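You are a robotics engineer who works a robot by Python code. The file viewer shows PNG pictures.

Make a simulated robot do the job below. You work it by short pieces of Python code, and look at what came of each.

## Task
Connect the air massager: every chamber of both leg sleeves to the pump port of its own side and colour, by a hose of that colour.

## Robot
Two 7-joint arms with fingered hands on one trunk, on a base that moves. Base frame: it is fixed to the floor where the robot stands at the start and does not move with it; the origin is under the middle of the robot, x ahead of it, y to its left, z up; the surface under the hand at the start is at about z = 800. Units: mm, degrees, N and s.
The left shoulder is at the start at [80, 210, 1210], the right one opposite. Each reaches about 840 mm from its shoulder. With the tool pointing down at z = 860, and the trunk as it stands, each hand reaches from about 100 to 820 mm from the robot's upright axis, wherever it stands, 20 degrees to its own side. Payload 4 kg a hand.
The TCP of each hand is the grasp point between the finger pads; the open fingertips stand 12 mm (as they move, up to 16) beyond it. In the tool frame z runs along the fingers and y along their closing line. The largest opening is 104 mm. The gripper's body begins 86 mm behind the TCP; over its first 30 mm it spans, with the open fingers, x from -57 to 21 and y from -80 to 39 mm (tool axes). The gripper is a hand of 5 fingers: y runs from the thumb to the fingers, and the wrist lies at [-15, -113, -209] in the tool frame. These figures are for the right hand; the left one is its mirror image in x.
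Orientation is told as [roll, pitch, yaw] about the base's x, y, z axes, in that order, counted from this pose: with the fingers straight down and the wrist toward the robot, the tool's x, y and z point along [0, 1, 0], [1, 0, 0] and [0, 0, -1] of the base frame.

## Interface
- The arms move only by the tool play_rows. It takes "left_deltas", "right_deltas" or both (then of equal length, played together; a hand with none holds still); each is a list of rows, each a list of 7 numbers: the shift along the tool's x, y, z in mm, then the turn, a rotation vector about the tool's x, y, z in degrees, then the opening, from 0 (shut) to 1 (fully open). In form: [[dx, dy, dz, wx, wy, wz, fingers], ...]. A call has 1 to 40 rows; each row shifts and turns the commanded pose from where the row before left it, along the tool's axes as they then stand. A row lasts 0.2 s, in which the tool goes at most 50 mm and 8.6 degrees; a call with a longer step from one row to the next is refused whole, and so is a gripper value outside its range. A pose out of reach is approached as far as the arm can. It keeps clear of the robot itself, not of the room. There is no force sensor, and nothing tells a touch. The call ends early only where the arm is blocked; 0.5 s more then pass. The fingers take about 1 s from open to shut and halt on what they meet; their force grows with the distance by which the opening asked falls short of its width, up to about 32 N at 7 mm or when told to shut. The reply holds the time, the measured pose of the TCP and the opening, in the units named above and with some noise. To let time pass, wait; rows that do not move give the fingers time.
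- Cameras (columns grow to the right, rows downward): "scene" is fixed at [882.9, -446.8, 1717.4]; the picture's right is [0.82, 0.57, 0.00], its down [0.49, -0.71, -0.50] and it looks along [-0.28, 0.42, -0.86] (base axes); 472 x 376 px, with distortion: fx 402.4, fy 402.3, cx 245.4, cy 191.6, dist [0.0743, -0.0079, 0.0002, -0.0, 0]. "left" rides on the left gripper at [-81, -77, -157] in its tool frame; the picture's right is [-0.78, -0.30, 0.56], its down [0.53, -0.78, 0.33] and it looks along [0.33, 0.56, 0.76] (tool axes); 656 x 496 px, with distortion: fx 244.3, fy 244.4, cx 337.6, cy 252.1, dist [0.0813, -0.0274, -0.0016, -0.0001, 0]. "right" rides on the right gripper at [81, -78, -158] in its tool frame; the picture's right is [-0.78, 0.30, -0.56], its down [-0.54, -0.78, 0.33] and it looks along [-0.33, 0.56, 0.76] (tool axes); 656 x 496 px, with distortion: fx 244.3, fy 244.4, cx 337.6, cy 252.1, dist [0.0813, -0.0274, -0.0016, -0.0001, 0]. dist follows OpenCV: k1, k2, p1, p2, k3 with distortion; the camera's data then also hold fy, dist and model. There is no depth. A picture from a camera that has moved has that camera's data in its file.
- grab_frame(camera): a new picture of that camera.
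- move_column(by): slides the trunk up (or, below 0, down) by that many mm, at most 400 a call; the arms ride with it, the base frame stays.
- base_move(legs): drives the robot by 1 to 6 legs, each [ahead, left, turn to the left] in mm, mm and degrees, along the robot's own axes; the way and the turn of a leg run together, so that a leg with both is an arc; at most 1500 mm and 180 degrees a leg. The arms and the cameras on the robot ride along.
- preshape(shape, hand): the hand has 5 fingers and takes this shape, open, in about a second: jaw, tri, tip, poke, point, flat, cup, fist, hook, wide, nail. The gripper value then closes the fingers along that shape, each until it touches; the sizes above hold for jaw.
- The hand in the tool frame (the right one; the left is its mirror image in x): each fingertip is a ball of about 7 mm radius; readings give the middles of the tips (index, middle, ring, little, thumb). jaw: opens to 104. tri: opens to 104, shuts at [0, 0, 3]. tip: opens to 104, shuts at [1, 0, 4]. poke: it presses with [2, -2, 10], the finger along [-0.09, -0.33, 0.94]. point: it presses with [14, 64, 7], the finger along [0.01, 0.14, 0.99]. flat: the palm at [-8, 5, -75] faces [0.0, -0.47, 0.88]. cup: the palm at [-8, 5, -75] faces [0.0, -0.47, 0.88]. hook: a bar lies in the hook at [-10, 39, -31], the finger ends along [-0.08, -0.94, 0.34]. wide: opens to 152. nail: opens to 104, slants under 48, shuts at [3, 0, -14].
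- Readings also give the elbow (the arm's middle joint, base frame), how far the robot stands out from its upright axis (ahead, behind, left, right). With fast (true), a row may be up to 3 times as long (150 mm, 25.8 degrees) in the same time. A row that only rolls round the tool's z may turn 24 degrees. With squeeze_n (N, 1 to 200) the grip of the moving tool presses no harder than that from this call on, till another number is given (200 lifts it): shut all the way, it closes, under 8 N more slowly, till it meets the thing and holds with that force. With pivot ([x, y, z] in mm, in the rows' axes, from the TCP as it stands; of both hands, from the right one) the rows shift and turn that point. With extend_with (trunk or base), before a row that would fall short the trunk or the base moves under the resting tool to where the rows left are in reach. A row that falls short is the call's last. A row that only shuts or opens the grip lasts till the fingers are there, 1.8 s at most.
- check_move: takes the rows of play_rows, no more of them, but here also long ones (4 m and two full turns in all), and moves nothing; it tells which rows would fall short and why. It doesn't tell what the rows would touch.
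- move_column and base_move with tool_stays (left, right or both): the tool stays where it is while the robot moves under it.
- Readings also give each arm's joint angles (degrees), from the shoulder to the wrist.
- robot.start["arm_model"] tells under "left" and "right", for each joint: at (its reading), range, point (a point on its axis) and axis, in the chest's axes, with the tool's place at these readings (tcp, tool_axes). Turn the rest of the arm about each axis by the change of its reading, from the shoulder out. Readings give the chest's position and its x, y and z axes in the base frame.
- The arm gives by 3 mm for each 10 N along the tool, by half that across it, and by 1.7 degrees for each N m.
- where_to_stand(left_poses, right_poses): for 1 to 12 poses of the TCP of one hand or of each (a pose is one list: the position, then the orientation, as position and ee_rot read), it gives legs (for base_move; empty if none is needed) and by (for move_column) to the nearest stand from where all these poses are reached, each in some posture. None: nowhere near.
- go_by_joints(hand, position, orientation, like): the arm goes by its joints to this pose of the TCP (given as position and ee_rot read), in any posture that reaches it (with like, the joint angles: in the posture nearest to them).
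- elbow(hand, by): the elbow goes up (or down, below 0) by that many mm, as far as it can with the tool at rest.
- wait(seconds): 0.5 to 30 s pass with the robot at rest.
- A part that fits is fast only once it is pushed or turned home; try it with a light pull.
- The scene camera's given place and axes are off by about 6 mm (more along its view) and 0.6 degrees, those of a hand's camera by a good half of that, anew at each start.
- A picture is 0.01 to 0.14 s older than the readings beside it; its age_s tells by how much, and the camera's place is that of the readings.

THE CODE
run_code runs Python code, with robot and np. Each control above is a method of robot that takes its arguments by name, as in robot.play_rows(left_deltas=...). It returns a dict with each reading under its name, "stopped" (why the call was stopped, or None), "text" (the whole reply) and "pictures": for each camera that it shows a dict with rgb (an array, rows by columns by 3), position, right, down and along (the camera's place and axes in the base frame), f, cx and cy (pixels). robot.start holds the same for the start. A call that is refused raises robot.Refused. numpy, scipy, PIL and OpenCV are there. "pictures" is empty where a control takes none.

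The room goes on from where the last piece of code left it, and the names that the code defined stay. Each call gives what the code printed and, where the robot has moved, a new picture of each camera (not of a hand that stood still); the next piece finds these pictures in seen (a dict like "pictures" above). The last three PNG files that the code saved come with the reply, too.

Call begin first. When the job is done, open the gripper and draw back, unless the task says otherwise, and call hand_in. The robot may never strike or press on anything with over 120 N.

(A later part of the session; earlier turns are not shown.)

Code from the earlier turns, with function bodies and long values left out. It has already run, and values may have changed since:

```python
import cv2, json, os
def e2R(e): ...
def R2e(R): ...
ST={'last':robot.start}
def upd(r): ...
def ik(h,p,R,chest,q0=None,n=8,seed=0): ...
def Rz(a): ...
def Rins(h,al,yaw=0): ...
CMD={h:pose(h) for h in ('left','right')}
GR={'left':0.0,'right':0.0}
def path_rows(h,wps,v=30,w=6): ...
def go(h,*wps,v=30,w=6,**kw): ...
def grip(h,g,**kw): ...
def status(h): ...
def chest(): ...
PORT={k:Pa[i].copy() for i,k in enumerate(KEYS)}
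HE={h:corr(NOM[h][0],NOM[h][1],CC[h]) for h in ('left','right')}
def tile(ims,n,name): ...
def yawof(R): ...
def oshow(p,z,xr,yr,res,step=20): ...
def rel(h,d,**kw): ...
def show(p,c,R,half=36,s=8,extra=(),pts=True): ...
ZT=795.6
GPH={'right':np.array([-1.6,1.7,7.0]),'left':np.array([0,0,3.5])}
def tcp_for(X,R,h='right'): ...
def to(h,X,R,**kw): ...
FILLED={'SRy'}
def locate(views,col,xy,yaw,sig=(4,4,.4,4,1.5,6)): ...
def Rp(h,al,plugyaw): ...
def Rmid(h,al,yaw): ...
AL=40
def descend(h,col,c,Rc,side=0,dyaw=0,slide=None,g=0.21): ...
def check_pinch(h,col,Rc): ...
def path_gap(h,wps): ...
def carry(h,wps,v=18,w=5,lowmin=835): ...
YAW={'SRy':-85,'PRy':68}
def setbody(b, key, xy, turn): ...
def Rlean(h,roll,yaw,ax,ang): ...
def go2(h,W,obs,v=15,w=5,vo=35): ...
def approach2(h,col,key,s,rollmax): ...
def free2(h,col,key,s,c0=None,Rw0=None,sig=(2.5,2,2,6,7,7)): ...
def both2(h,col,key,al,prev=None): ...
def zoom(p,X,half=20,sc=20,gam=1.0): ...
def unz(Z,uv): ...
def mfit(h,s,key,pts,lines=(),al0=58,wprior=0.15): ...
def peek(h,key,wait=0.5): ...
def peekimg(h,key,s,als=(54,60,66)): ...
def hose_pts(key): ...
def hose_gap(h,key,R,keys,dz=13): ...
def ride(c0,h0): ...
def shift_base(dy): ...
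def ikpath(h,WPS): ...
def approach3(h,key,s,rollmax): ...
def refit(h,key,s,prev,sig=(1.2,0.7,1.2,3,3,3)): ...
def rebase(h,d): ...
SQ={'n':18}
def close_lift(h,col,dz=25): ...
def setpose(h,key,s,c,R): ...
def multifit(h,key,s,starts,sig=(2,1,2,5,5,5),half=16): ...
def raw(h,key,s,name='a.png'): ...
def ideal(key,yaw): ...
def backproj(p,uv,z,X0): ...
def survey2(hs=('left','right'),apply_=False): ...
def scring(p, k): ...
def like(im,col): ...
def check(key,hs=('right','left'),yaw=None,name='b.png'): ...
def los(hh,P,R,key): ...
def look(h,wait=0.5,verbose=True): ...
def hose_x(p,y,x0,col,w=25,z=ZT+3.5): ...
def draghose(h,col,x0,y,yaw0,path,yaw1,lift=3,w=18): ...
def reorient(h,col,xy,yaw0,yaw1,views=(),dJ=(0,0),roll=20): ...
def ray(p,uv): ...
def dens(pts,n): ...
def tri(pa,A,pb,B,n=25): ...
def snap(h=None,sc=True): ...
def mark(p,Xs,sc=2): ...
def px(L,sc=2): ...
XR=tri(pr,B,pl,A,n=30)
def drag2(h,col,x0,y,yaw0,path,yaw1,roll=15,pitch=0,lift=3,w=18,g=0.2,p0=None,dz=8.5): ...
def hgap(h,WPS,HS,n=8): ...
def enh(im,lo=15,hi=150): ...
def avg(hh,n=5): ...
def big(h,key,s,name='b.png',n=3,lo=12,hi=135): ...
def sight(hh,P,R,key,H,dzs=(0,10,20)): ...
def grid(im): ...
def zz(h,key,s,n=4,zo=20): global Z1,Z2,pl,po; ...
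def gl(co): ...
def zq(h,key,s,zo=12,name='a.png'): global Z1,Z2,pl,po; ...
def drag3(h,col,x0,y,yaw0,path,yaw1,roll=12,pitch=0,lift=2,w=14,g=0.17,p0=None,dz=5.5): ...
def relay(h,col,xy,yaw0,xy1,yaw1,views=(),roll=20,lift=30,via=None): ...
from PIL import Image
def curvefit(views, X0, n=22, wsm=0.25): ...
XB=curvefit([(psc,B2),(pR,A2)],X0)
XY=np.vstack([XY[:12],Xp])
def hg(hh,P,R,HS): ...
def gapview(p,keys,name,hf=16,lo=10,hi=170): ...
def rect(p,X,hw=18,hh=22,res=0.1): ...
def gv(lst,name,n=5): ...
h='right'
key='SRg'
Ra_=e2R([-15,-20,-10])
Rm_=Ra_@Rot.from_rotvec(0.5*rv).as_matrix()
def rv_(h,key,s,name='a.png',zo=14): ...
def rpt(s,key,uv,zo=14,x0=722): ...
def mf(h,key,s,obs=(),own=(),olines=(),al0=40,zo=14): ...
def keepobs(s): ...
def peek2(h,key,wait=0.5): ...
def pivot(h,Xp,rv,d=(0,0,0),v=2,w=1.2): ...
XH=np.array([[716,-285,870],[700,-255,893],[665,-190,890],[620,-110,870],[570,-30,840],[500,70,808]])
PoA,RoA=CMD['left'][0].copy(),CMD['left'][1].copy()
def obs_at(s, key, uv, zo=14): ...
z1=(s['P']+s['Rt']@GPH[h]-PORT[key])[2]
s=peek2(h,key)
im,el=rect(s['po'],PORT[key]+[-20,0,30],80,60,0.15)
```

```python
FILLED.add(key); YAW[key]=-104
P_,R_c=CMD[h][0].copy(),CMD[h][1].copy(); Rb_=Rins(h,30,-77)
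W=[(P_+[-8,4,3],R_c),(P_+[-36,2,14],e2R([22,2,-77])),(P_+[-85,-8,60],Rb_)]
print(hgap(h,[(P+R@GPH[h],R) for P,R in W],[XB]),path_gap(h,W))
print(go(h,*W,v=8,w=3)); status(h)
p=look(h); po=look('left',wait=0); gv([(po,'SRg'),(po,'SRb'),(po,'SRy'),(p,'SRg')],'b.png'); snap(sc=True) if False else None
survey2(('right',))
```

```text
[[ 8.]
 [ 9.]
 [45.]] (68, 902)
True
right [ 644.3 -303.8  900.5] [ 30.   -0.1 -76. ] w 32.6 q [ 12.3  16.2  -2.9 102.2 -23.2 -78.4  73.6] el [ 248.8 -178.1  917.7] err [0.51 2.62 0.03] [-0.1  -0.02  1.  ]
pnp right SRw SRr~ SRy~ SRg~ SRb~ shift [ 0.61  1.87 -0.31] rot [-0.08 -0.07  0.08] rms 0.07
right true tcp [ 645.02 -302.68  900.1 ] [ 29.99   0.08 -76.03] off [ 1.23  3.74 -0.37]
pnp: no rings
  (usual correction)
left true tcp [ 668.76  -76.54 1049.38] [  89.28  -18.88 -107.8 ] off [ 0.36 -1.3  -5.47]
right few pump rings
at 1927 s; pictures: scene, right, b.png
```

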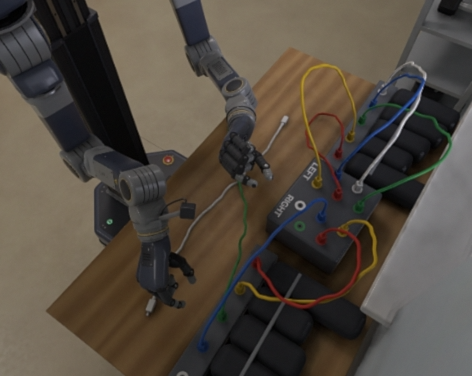

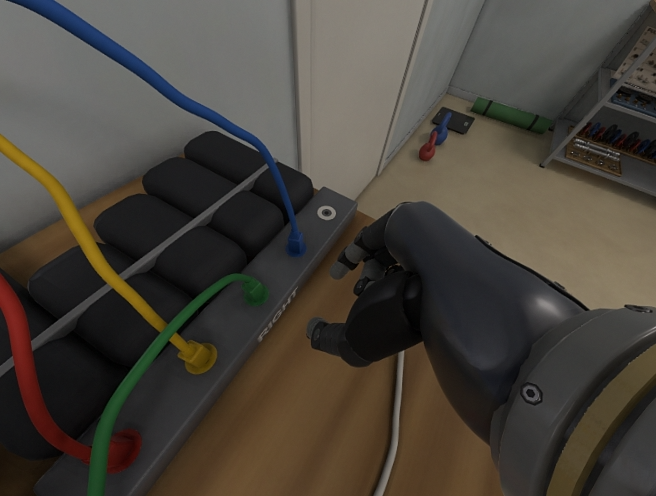

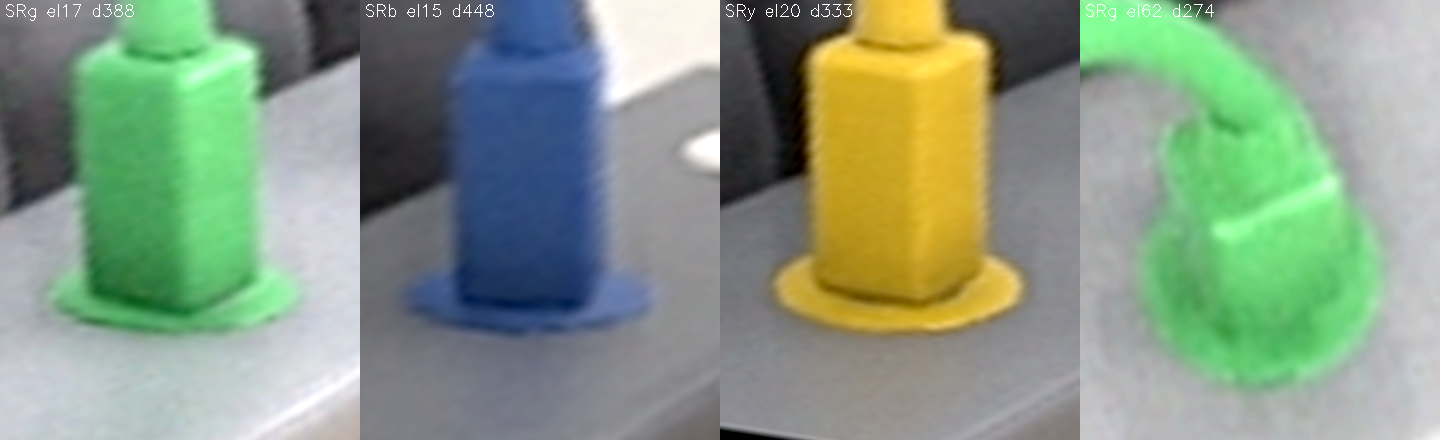

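```python
g_=GPH['left']; Rl_=e2R([-12,0,0])
WPS=[(np.array([620,-50,1035.]),RoA),([540,30,1010],Rm_),([500,170,985],Ra_),([500,185,935],Rl_)]
print(hgap('left',WPS,[XH,XY,XB,XR]))
WL=[(tcp_for(X,R,'left'),R) for X,R in WPS]; WR=[(np.array([590,-330,960.]),Rins('right',25,-50)),(np.array([555,-320,1010.]),e2R([18,-10,-5]))]
print(path_gap('left',WL),path_gap('right',WR))
GR['left']=0.21
rows,end=path_rows('left',WL,30,7); t=robot.check_move(left_deltas=rows[:40])['text']; print(len(rows),t[:100])
if t.startswith('every'):
    print(go2('right',WR,WL,v=20,w=6,vo=30)); status('left'); status('right'); survey2()
    p0=look('left'); Image.fromarray(oshow(p0,ZT+3,(380,700),(-200,400),0.35)).save('a.png')
```

```text
[[106.  93.  98. 199.]
 [153.  92. 160. 214.]
 [166.  84. 247. 178.]
 [160.  86. 318. 131.]]
(96, 927) (98, 945)
21 every row is in reach
left fingertips at the last pose, as now bent (base frame): [[520.0, 187.0, 93
True
left [501.8 187.7 938.8] [-11.5   0.   -0.1] w 19.6 q [ 15.9   6.1 -19.  131.2   9.1 -98.7  11.8] el [197.3 261.2 907. ] err [ 2.4   2.31 -0.92] [ 0.5 -0.  -0.1]
right [ 555.8 -320.  1011.7] [ 17.8 -10.1  -4.4] w 32.6 q [  41.1   29.9    5.6  110.8   41.1 -106.1  -13. ] el [ 288.8 -252.8  940.6] err [0.8 0.  1.7] [-0.2  -0.08  0.57]
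left ['PRg', 'PRw', 'PLy', 'PRr', 'PRb'] SLr~(-1.1,3.9)
right few pump rings
pnp left PRg PRw PLw~ PLy~ PRr~ PRb~ SLr~ shift [ 1.67 -0.56 -2.01] rot [0.19 0.11 0.02] rms 0.4
left true tcp [503.35 187.43 938.8 ] [-11.54  -0.17  -0.29] off [ 3.95  2.04 -0.93]
at 1932 s; pictures: scene, right, left, a.png
```

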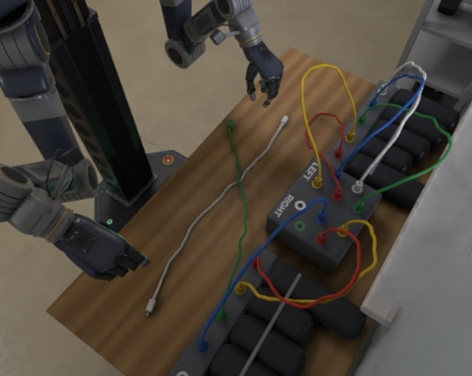

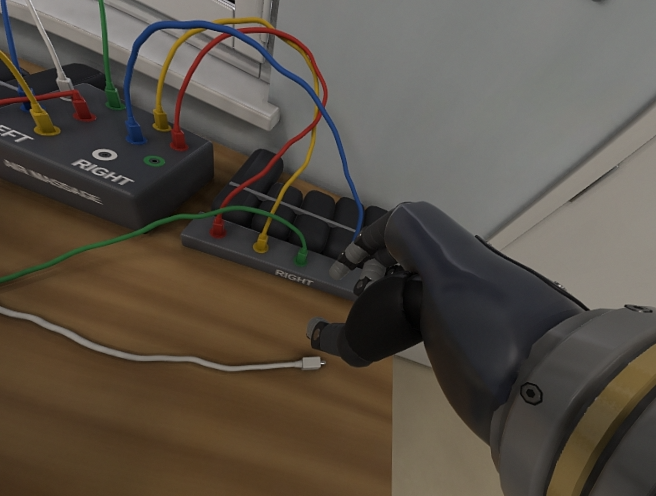

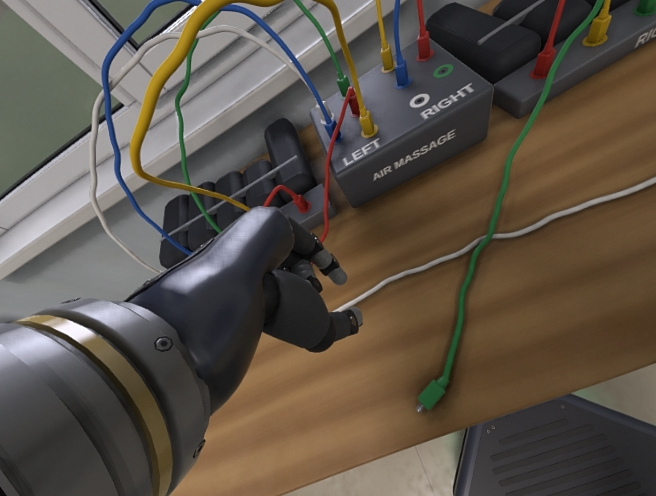

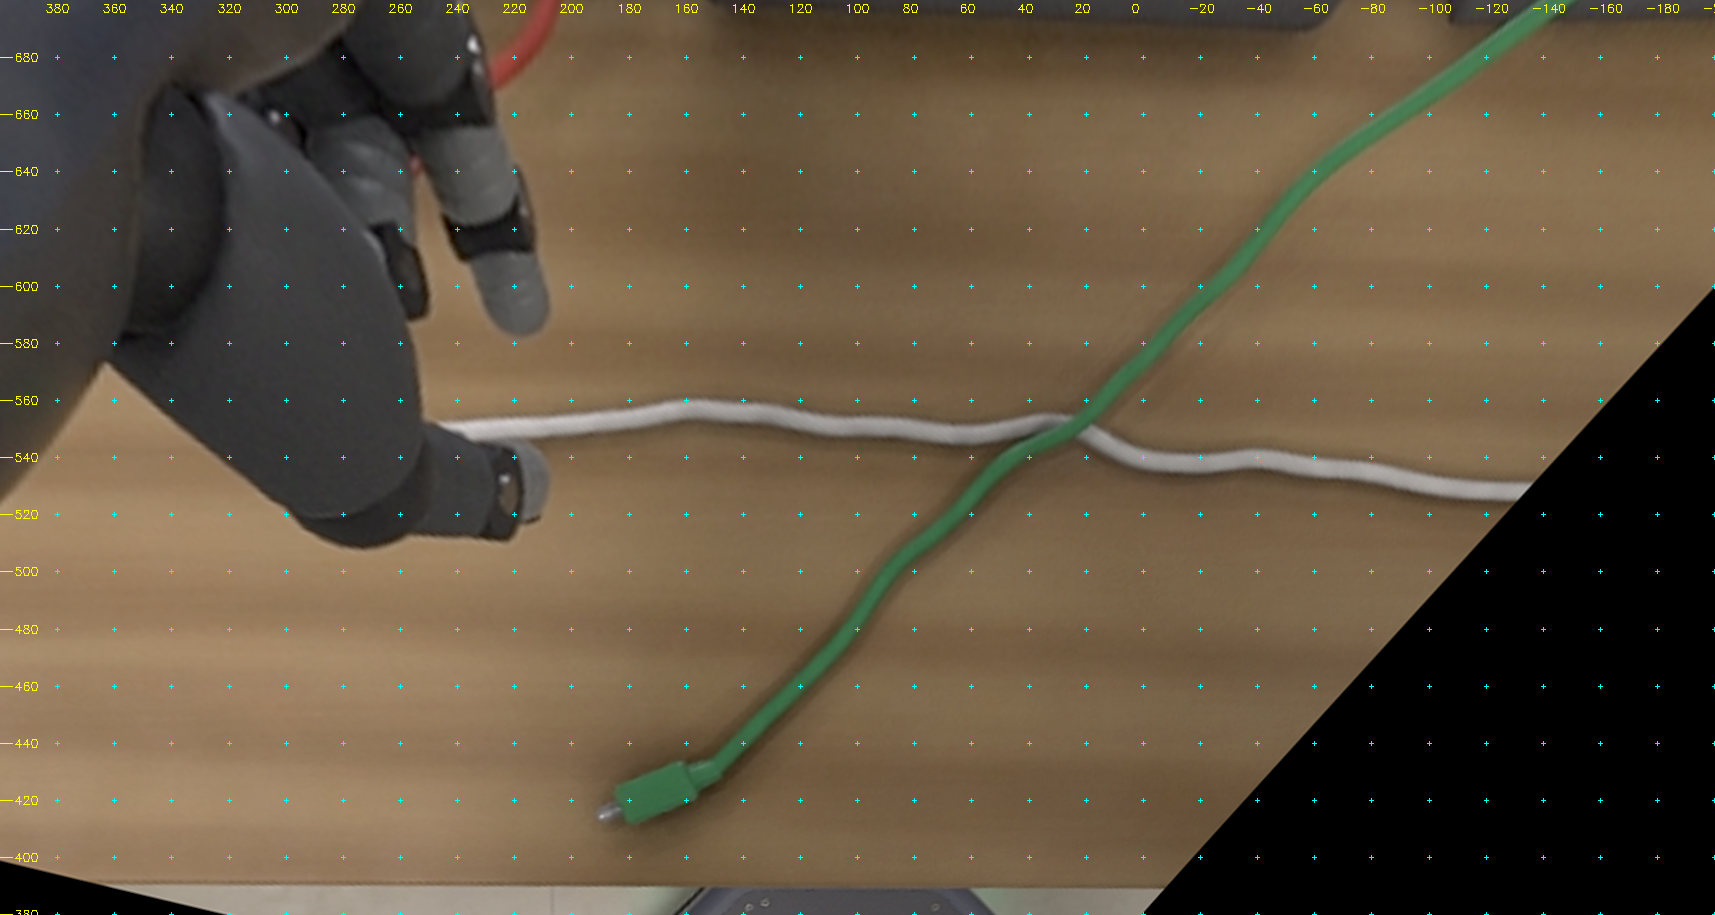

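```python
h='left'; col='g'; key='PRg'; xy=np.array([422.5,170.]); yw=113
c,Rc=locate([p0],col,xy,yw); yw=yawof(Rc)
Rpk=Rp(h,AL,yw); a=Rz(yw)[:,0]; print(R2e(Rpk))
WPS=[([470,175,905],e2R([20,0,10])),(np.r_[xy,878]+15*a,Rpk),(np.r_[xy,ZT+8],Rpk)]
print(ikpath(h,WPS),hgap(h,WPS,[XY,XR]))
rows,end=path_rows(h,[(tcp_for(X,R,h),R) for X,R in WPS],30,7); print(robot.check_move(left_deltas=rows[:40])['text'][:300])
XBp=np.vstack([[[792,6,880]],XB])
for k_ in ('PRg','PRw'):
  for y_ in (35,50,65,80):
    for rl in (30,42):
        R=Rins(h,rl,y_); P=tcp_for(PORT[k_]+[0,0,13],R,h); print(k_,y_,rl,hose_gap(h,k_,R,['PRb','PRr','PLy']),hg(h,P,R,[XBp,XY,XR]),(P+R@HE[h][0]).round(),ik(h,P,R,chest(),q0=[-20,28,0,86,30,-70,-90],n=1)[0].round())
```

```text
plug [422.73 169.9  802.13] yaw 112.6 roll 4.3 pitch 0.2 (0.64, 0.0)
[50.    0.   22.56]
[470, 175, 905] [ -62.    7.   23.  121.  -44. -107.   20.] 0.0 7.9
[416.74 183.85 878.  ] [ -99.   17.   55.   98.  -78. -115.   21.] 0.0 0.0
[422.5 170.  803.6] [ -83.   11.   34.   84.  -64. -115.   38.] 0.0 0.0
True [[ 93. 136.]
 [138. 158.]
 [191. 176.]]
every row is in reach
left fingertips at the last pose, as now bent (base frame): [[440.0, 179.0, 802.0], [433.0, 139.0, 841.0], [428.0, 142.0, 859.0], [426.0, 144.0, 871.0], [406.0, 165.0, 803.0]]
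PRg 35 30 {'PRb': 9.8, 'PRr': 33.0, 'PLy': 28.5} [15, 23, 59] [ 688.  -75. 1078.] [-49.  50.  36.  57. -44. -56.  68.]
PRg 35 42 {'PRb': 17.1, 'PRr': 33.2, 'PLy': 20.7} [16, 18, 52] [ 666.  -44. 1072.] [-44.  40.  26.  64. -32. -49.  75.]
PRg 50 30 {'PRb': 21.3, 'PRr': 36.4, 'PLy': 44.1} [27, 38, 74] [ 700.  -93. 1078.] [-55.  58.  50.  49. -71. -57.  88.]
PRg 50 42 {'PRb': 26.8, 'PRr': 36.6, 'PLy': 40.8} [27, 38, 73] [ 671.  -69. 1072.] [-59.  49.  50.  58. -65. -48.  93.]
PRg 65 30 {'PRb': 27.0, 'PRr': 40.3, 'PLy': 65.3} [27, 60, 83] [ 716. -107. 1078.] [-53.  64.  50.  35. -85. -66. 112.]
PRg 65 42 {'PRb': 27.0, 'PRr': 40.5, 'PLy': 63.4} [27, 57, 84] [ 681.  -91. 1072.] [-62.  60.  65.  46.  82.  52. -61.]
PRg 80 30 {'PRb': 28.5, 'PRr': 44.3, 'PLy': 76.7} [11, 70, 94] [ 735. -117. 1078.] [-43.  76.  64.   4.  69.  78. -40.]
PRg 80 42 {'PRb': 28.6, 'PRr': 44.5, 'PLy': 74.7} [28, 67, 96] [ 698. -110. 1072.] [-53.  66.  56.  25.  76.  70. -37.]
PRw 35 30 {'PRb': 33.0, 'PRr': 78.9, 'PLy': 11.0} [31, 11, 45] [ 662.  -28. 1079.] [-48.  41.  34.  71. -35. -61.  62.]
PRw 35 42 {'PRb': 33.2, 'PRr': 79.1, 'PLy': 8.3} [31, 1, 45] [ 640.    4. 1072.] [-41.  31.  23.  77. -24. -53.  70.]
PRw 50 30 {'PRb': 36.4, 'PRr': 82.9, 'PLy': 21.1} [35, 14, 54] [ 674.  -46. 1079.] [-55.  46.  41.  66. -55. -64.  81.]
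PRw 50 42 {'PRb': 36.6, 'PRr': 83.1, 'PLy': 17.1} [35, 6, 55] [ 645.  -21. 1072.] [-53.  36.  33.  73. -47. -57.  91.]
PRw 65 30 {'PRb': 40.3, 'PRr': 83.6, 'PLy': 29.2} [38, 18, 65] [ 690.  -60. 1079.] [-59.  55.  52.  55. -78. -66. 100.]
PRw 65 42 {'PRb': 40.5, 'PRr': 83.7, 'PLy': 30.4} [39, 19, 66] [ 655.  -44. 1072.] [-66.  50.  59.  63. 100.  54. -73.]
PRw 80 30 {'PRb': 44.3, 'PRr': 79.2, 'PLy': 39.3} [43, 27, 71] [ 709.  -70. 1079.] [-59.  72.  84.  40.  60.  66. -57.]
PRw 80 42 {'PRb': 44.5, 'PRr': 79.4, 'PLy': 42.4} [43, 34, 71] [ 672.  -63. 1072.] [-57.  51.  40.  49. 100.  73. -50.]
at 1932 s; pictures: scene
```

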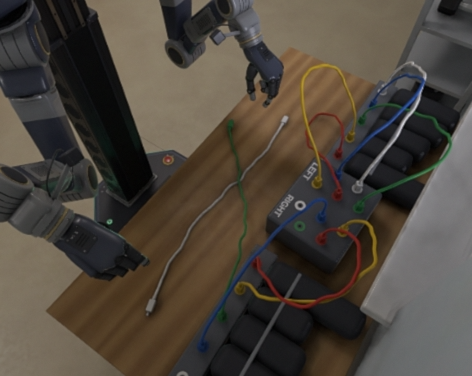

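```python
for xy1,y1 in (((490,200),95),((495,205),90),((480,205),90)):
    R=Rp(h,AL,y1); print(ik(h,tcp_for(np.r_[xy1,ZT+8],R,h),R,chest(),q0=[-20,10,0,100,-30,-70,0],n=1),ik(h,tcp_for(np.r_[xy1,890],R,h),R,chest(),q0=[-20,10,0,100,-30,-70,0],n=1),np.linalg.norm(np.array(xy1)-PORT['SRg'][:2]))
relay(h,col,c[:2],yw,np.array([490,200.]),92,views=[p0],roll=15,lift=20); status(h)
```

```text
(array([-50.11,   3.65,   4.02,  90.64, -59.5 , -97.85,  26.4 ]), np.float64(0.002931434201324507), np.float64(17.146035206369987), array([183.35, 250.43, 909.52])) (array([ -65.22,    9.06,   21.06,  102.8 ,  -65.17, -103.74,    9.95]), np.float64(0.0036361410154635604), np.float64(11.258188580860363), array([190.5 , 221.53, 910.98])) 543.3699624878267
(array([-32.05,   0.49, -13.67,  93.7 , -58.98, -93.21,  23.74]), np.float64(0.002679580094142571), np.float64(21.786415027788067), array([173.16, 263.64, 910.01])) (array([ -56.68,    5.56,   11.86,  106.06,  -61.97, -100.83,    8.01]), np.float64(0.0033386874184357404), np.float64(14.168247821815953), array([186.77, 240.44, 909.69])) 545.7818693934305
(array([ 28.92,  -5.59, -71.79,  95.55, -64.23, -90.2 ,  22.39]), np.float64(0.009256860155858429), np.float64(24.803288016209706), array([144.78, 250.16, 912.11])) (array([ -52.84,    3.51,    5.21,  108.04,  -61.93, -103.37,    9.39]), np.float64(0.00389496495560755), np.float64(11.626319847492312), array([182.6 , 250.79, 909.52])) 552.2197216750619
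every row is in reach
left fingertips at the last pose, as now bent (base frame): [[509.0, 203.0, 825.0], [486.0, 223.0,
plug [423.21 169.65 802.31] yaw 111.7 roll 4.4 pitch -0.2 (0.5, 0.0)
left [489.6 203.2 866.8] [-14.4  -0.2   2. ] w 18.2 q [  6.1 -10.8  -1.4 126.3  13.4 -78.2   3.5] el [109.2 243.9 919.2] err [ 1.15  2.55 -2.79] [ 0.61 -0.18  0.  ]
at 1948 s; pictures: scene, left, b.png
```

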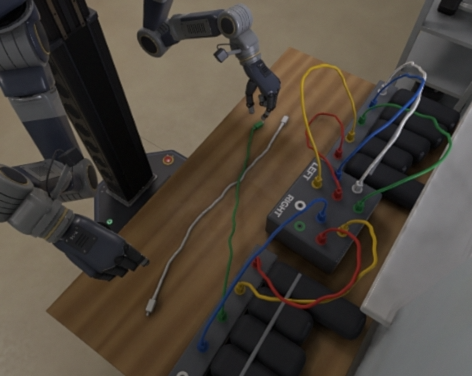

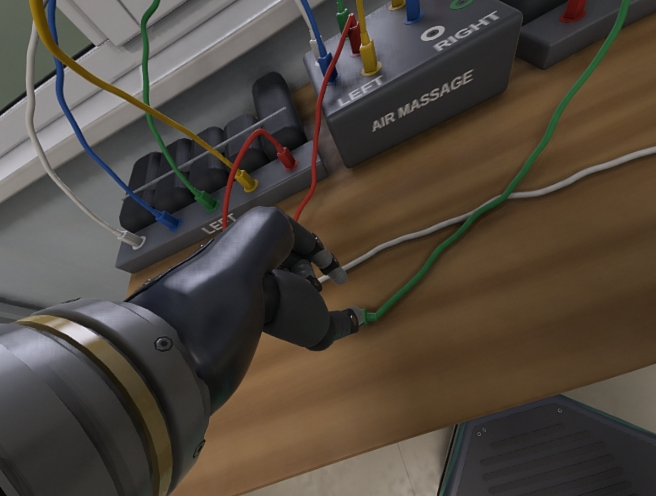

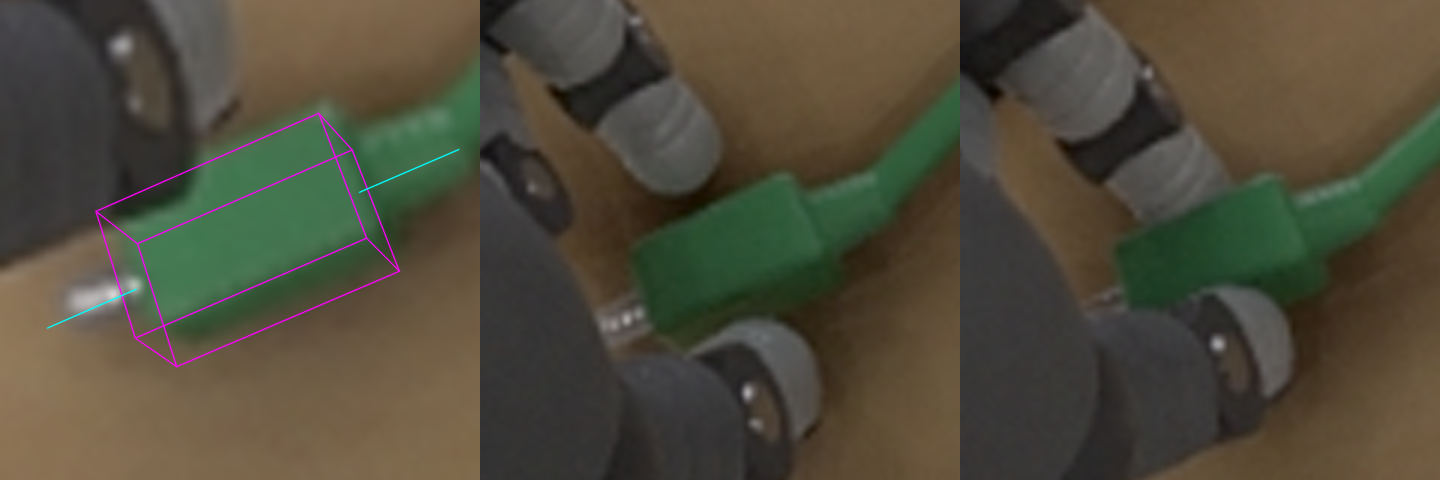

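```python
R_=e2R([-5,0,0]); print(go(h,(tcp_for([505,225,915],R_,h),R_),v=20)); p0=look(h)
Image.fromarray(oshow(p0,ZT+3,(400,620),(60,320),0.25)).save('a.png')
```

```text
True
pnp left PRw PLy~ PRb~ SLr~ SLy~ shift [ 3.44 -0.12 -3.08] rot [0.23 0.04 0.15] rms 0.39
left true tcp [508.34 226.05 917.65] [-4.68 -0.41 -0.42] off [ 3.94  1.23 -2.08]
at 1949 s; pictures: scene, left, a.png
```

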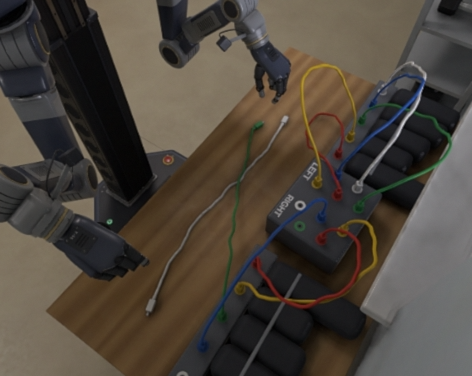

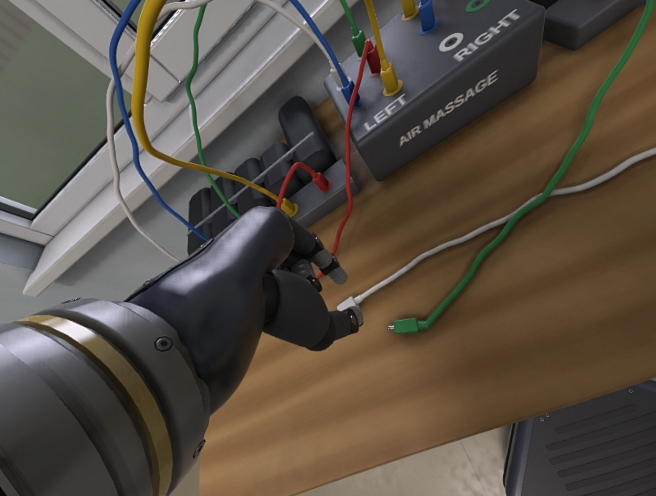

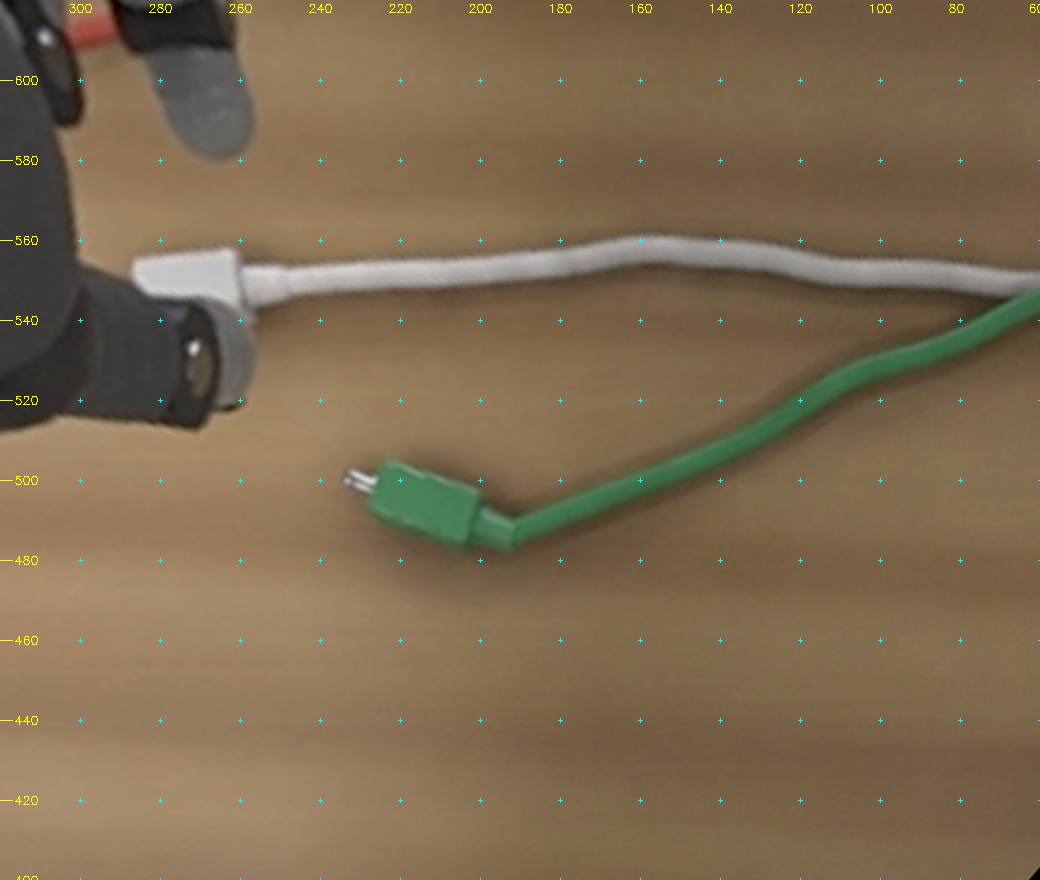

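```python
xy=np.array([493,213.]); c,Rc=locate([p0],col,xy,71); yw=yawof(Rc)
Rpk=Rp(h,AL,yw); a=Rz(yw)[:,0]
WPS=[(np.r_[c[:2],878]+15*a,Rpk),(np.r_[c[:2],ZT+8],Rpk)]
print(ikpath(h,WPS),hgap(h,WPS,[XY,XR]))
assert to(h,WPS[0][0],Rpk,v=20); p=look(h); status(h)
c,Rc=locate([p0,p],col,c[:2],yw)
i0,i1=show(p0,c,Rc,24,10),show(p,c,Rc,24,10)
d=descend(h,col,c,Rc); tile([i0,i1,ST['img']],3,'a.png'); status(h)
```

```text
plug [492.98 211.73 802.1 ] yaw 70.2 roll -2.2 pitch -0.2 (0.63, 0.0)
[498.07 225.84 878.  ] [ 10. -17. -42. 118. -59. -69.  -8.] 0.0 28.6
[492.98 211.73 803.6 ] [ 10. -20. -40. 106. -66. -60.   7.] 0.0 41.5
True [[ 98. 103.]
 [146. 103.]]
pnp: no rings
  (usual correction)
left true tcp [492.69 220.74 881.16] [ 50.07   0.05 -20.57] off [ 0.48 -0.32 -1.49]
left [493.7 223.4 883.1] [ 50.2   0.  -20.3] w 18.2 q [-16.9 -13.6 -20.8 119.5 -56.  -75.1  -3.5] el [102.2 284.2 922.4] err [1.49 2.34 0.46] [ 0.19 -0.07 -0.47]
plug [492.02 213.46 801.86] yaw 70.7 roll -0.5 pitch 0.4 (0.56, 0.0)
plug from pinch (along, across, up) [ 2.95 -1.31 -2.59] (0.6, 0.0) err [2.06 4.66 0.42] [ 0.35  0.09 -0.49]
left [487.6 210.8 810.7] [ 50.3   0.2 -19.8] w 24.3 q [-17.8 -16.1 -21.4 106.8 -61.8 -68.7  11.1] el [ 90.9 290.8 928.1] err [2.06 4.66 0.42] [ 0.35  0.09 -0.49]
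at 1955 s; pictures: scene, left, a.png
```

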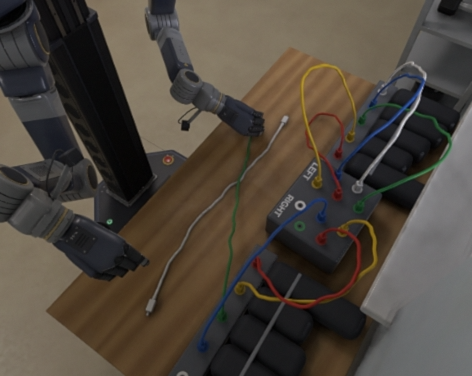

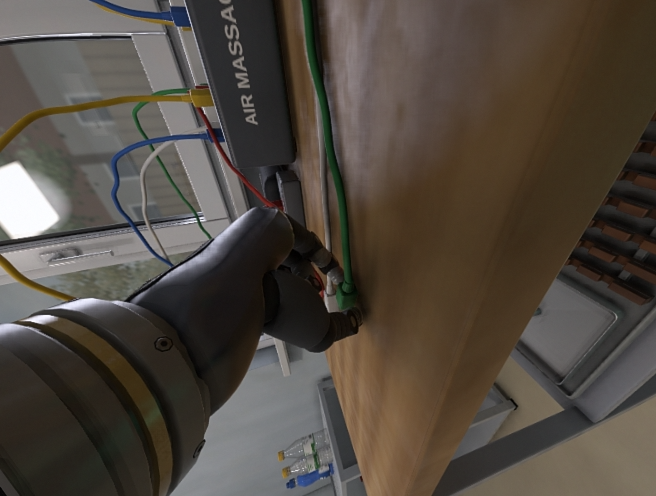

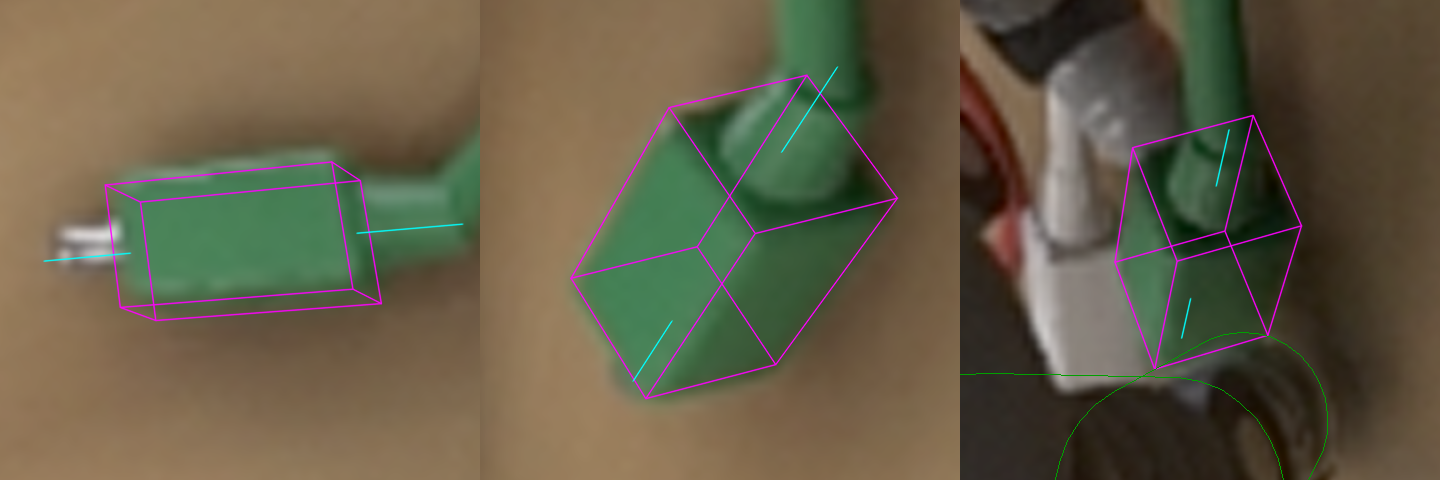

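```python
rel(h,Rz(70.5)@np.array([1.3,0,-1.2]),v=2); d=check_pinch(h,col,Rc); a_=ST['img']
SQ['n']=24
al=close_lift(h,col); tile([a_,ST['img2']],2,'a.png'); status(h)
```

```text
plug from pinch (along, across, up) [ 2.95 -1.96 -2.06] (0.63, 0.0) err [0.12 4.44 0.72] [ 0.32 -0.01 -0.49]
held [-2.02  0.13 -0.08] [41.16 -1.39] (0.55, 0.0) [-1.5, 12.6, 3.0] [-0.3, -10.5, 2.4]
left [486.6 210.2 833.1] [ 50.3   0.1 -19.8] w 12.0 q [-17.8 -15.8 -21.9 110.8 -60.6 -71.2   7.3] el [ 92.4 285.9 927.7] err [ 0.62  2.84 -0.98] [ 0.32 -0.01 -0.49]
at 1961 s; pictures: scene, left, a.png
```

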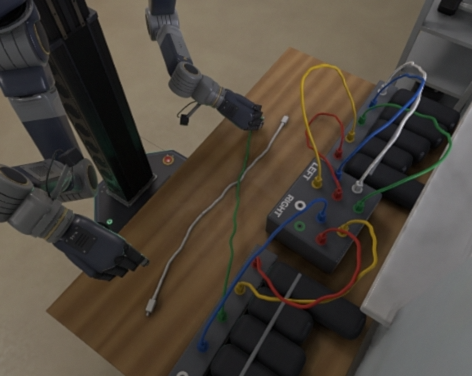

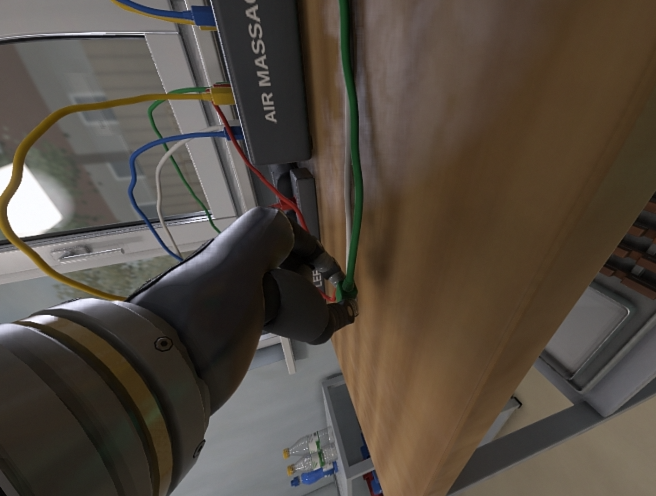

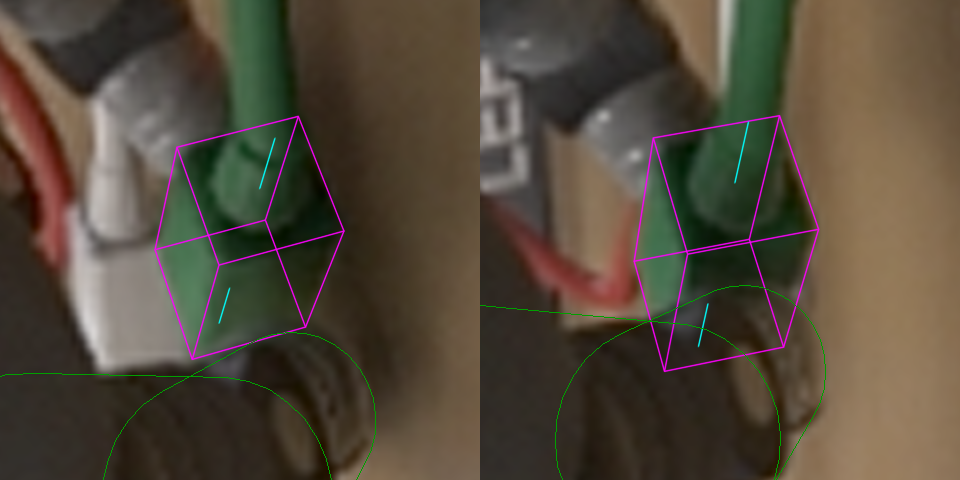

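```python
yaw=60; Rn=CMD[h][1]
WPS=[([500,170,890],Rn),([545,40,990],Rmid(h,42,yaw)),([670,-50,1030],Rlean(h,34,yaw,[1,0,0],35)),([748,-42,990],Rins(h,40,yaw)),(PORT[key]+[-2,0,40],Rins(h,42,yaw))]
print(ikpath(h,WPS)); print(hgap(h,WPS,[XBp,XY,XR]))
for X,R in WPS: print(X,R2e(R).round(),np.linalg.norm(np.array(X)-PORT['SRg']-[0,0,25]).round())
W=[(tcp_for(X,R,h),R) for X,R in WPS]; print(path_gap(h,W))
rows,end=path_rows(h,W,30,8); print(len(rows),robot.check_move(left_deltas=rows[:40])['text'][:200])
```

```text
[500, 170, 890] [ 21.  -4. -68. 113. -59. -86.  -0.] 0.0 28.5
[545, 40, 990] [ -70.   23.    8.   71. -109.  -99.   61.] 0.0 15.9
[670, -50, 1030] [-67.  63.  34.  48. -98. -89.  88.] 0.0 25.6
[748, -42, 990] [-61.  59.  43.  61. -72. -67.  98.] 0.0 46.5
[760.17 -38.76 920.42] [-57.  51.  39.  55. -69. -60. 108.] 0.0 50.5
True
[[284. 140. 118.]
 [237. 128. 142.]
 [ 94. 101. 196.]
 [ 29.  49. 124.]
 [ 28.  49.  83.]]
[500, 170, 890] [ 50.   0. -19.] 514.0
[545, 40, 990] [ 48. -60.   0.] 401.0
[670, -50, 1030] [-15. -30.  55.] 305.0
[748, -42, 990] [-40.   0.  60.] 286.0
[760.17 -38.76 920.42] [-42.   0.  60.] 264.0
(51, 854)
26 every row is in reach
left fingertips at the last pose, as now bent (base frame): [[766.0, -26.0, 921.0], [716.0, -15.0, 961.0], [701.0, -8.0, 955.0], [690.0, -3.0, 951.0], [753.0, -46.0, 921.0]]
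at 1961 s; pictures: scene
```

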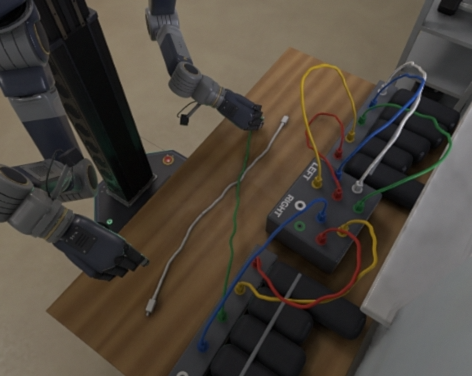

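```python
WPS=[([495,180,900],Rn),([520,70,1020],Rmid(h,42,yaw)),([660,-35,1110],Rlean(h,34,yaw,[1,0,0],35)),([738,-42,1050],Rins(h,38,yaw)),([752,-41,975],Rins(h,42,yaw))]
print(ikpath(h,WPS)); print(hgap(h,WPS,[XBp,XY,XR]))
W=[(tcp_for(X,R,h),R) for X,R in WPS]
rows,end=path_rows(h,W,30,8); t=robot.check_move(left_deltas=rows[:40])['text']; print(len(rows),t[:200])
if t.startswith('every'):
    print(go('right',(np.array([545,-440,1000.]),e2R([35,-10,0])),v=35,w=7))
    print(carry(h,WPS,v=22,w=6,lowmin=815)); snap()
```

```text
[495, 180, 900] [ 26. -10. -70. 116. -62. -83.  -5.] 0.0 31.0
[520, 70, 1020] [ -68.   17.    2.   84. -108. -100.   52.] 0.0 15.0
[660, -35, 1110] [-67.  67.  29.  56. -97. -93.  76.] 0.0 21.8
[738, -42, 1050] [-63.  67.  47.  63. -78. -72.  90.] 0.0 43.4
[752, -41, 975] [-59.  55.  41.  61. -70. -65. 101.] 0.0 47.5
True
[[293. 134. 117.]
 [270. 126. 146.]
 [125.  95. 238.]
 [ 34.  67. 168.]
 [ 27.  48. 112.]]
26 every row is in reach
left fingertips at the last pose, as now bent (base frame): [[758.0, -29.0, 976.0], [708.0, -18.0, 1015.0], [692.0, -11.0, 1010.0], [681.0, -6.0, 1005.0], [744.0, -49.0, 976.0]]
True
path gap, low 103 854
left [747.9 -38.7 977.1] [-42.   -0.3  59.7] w 9.8 q [-47.9  49.3  15.1  62.6 -53.2 -74.6 105.7] el [ 328.7   87.1 1000.5] err [-1.46  1.47 -1.79] [ 0.26 -0.15 -0.3 ]
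True
at 1969 s; pictures: scene, right, left, a.png, b.png, c.png
```

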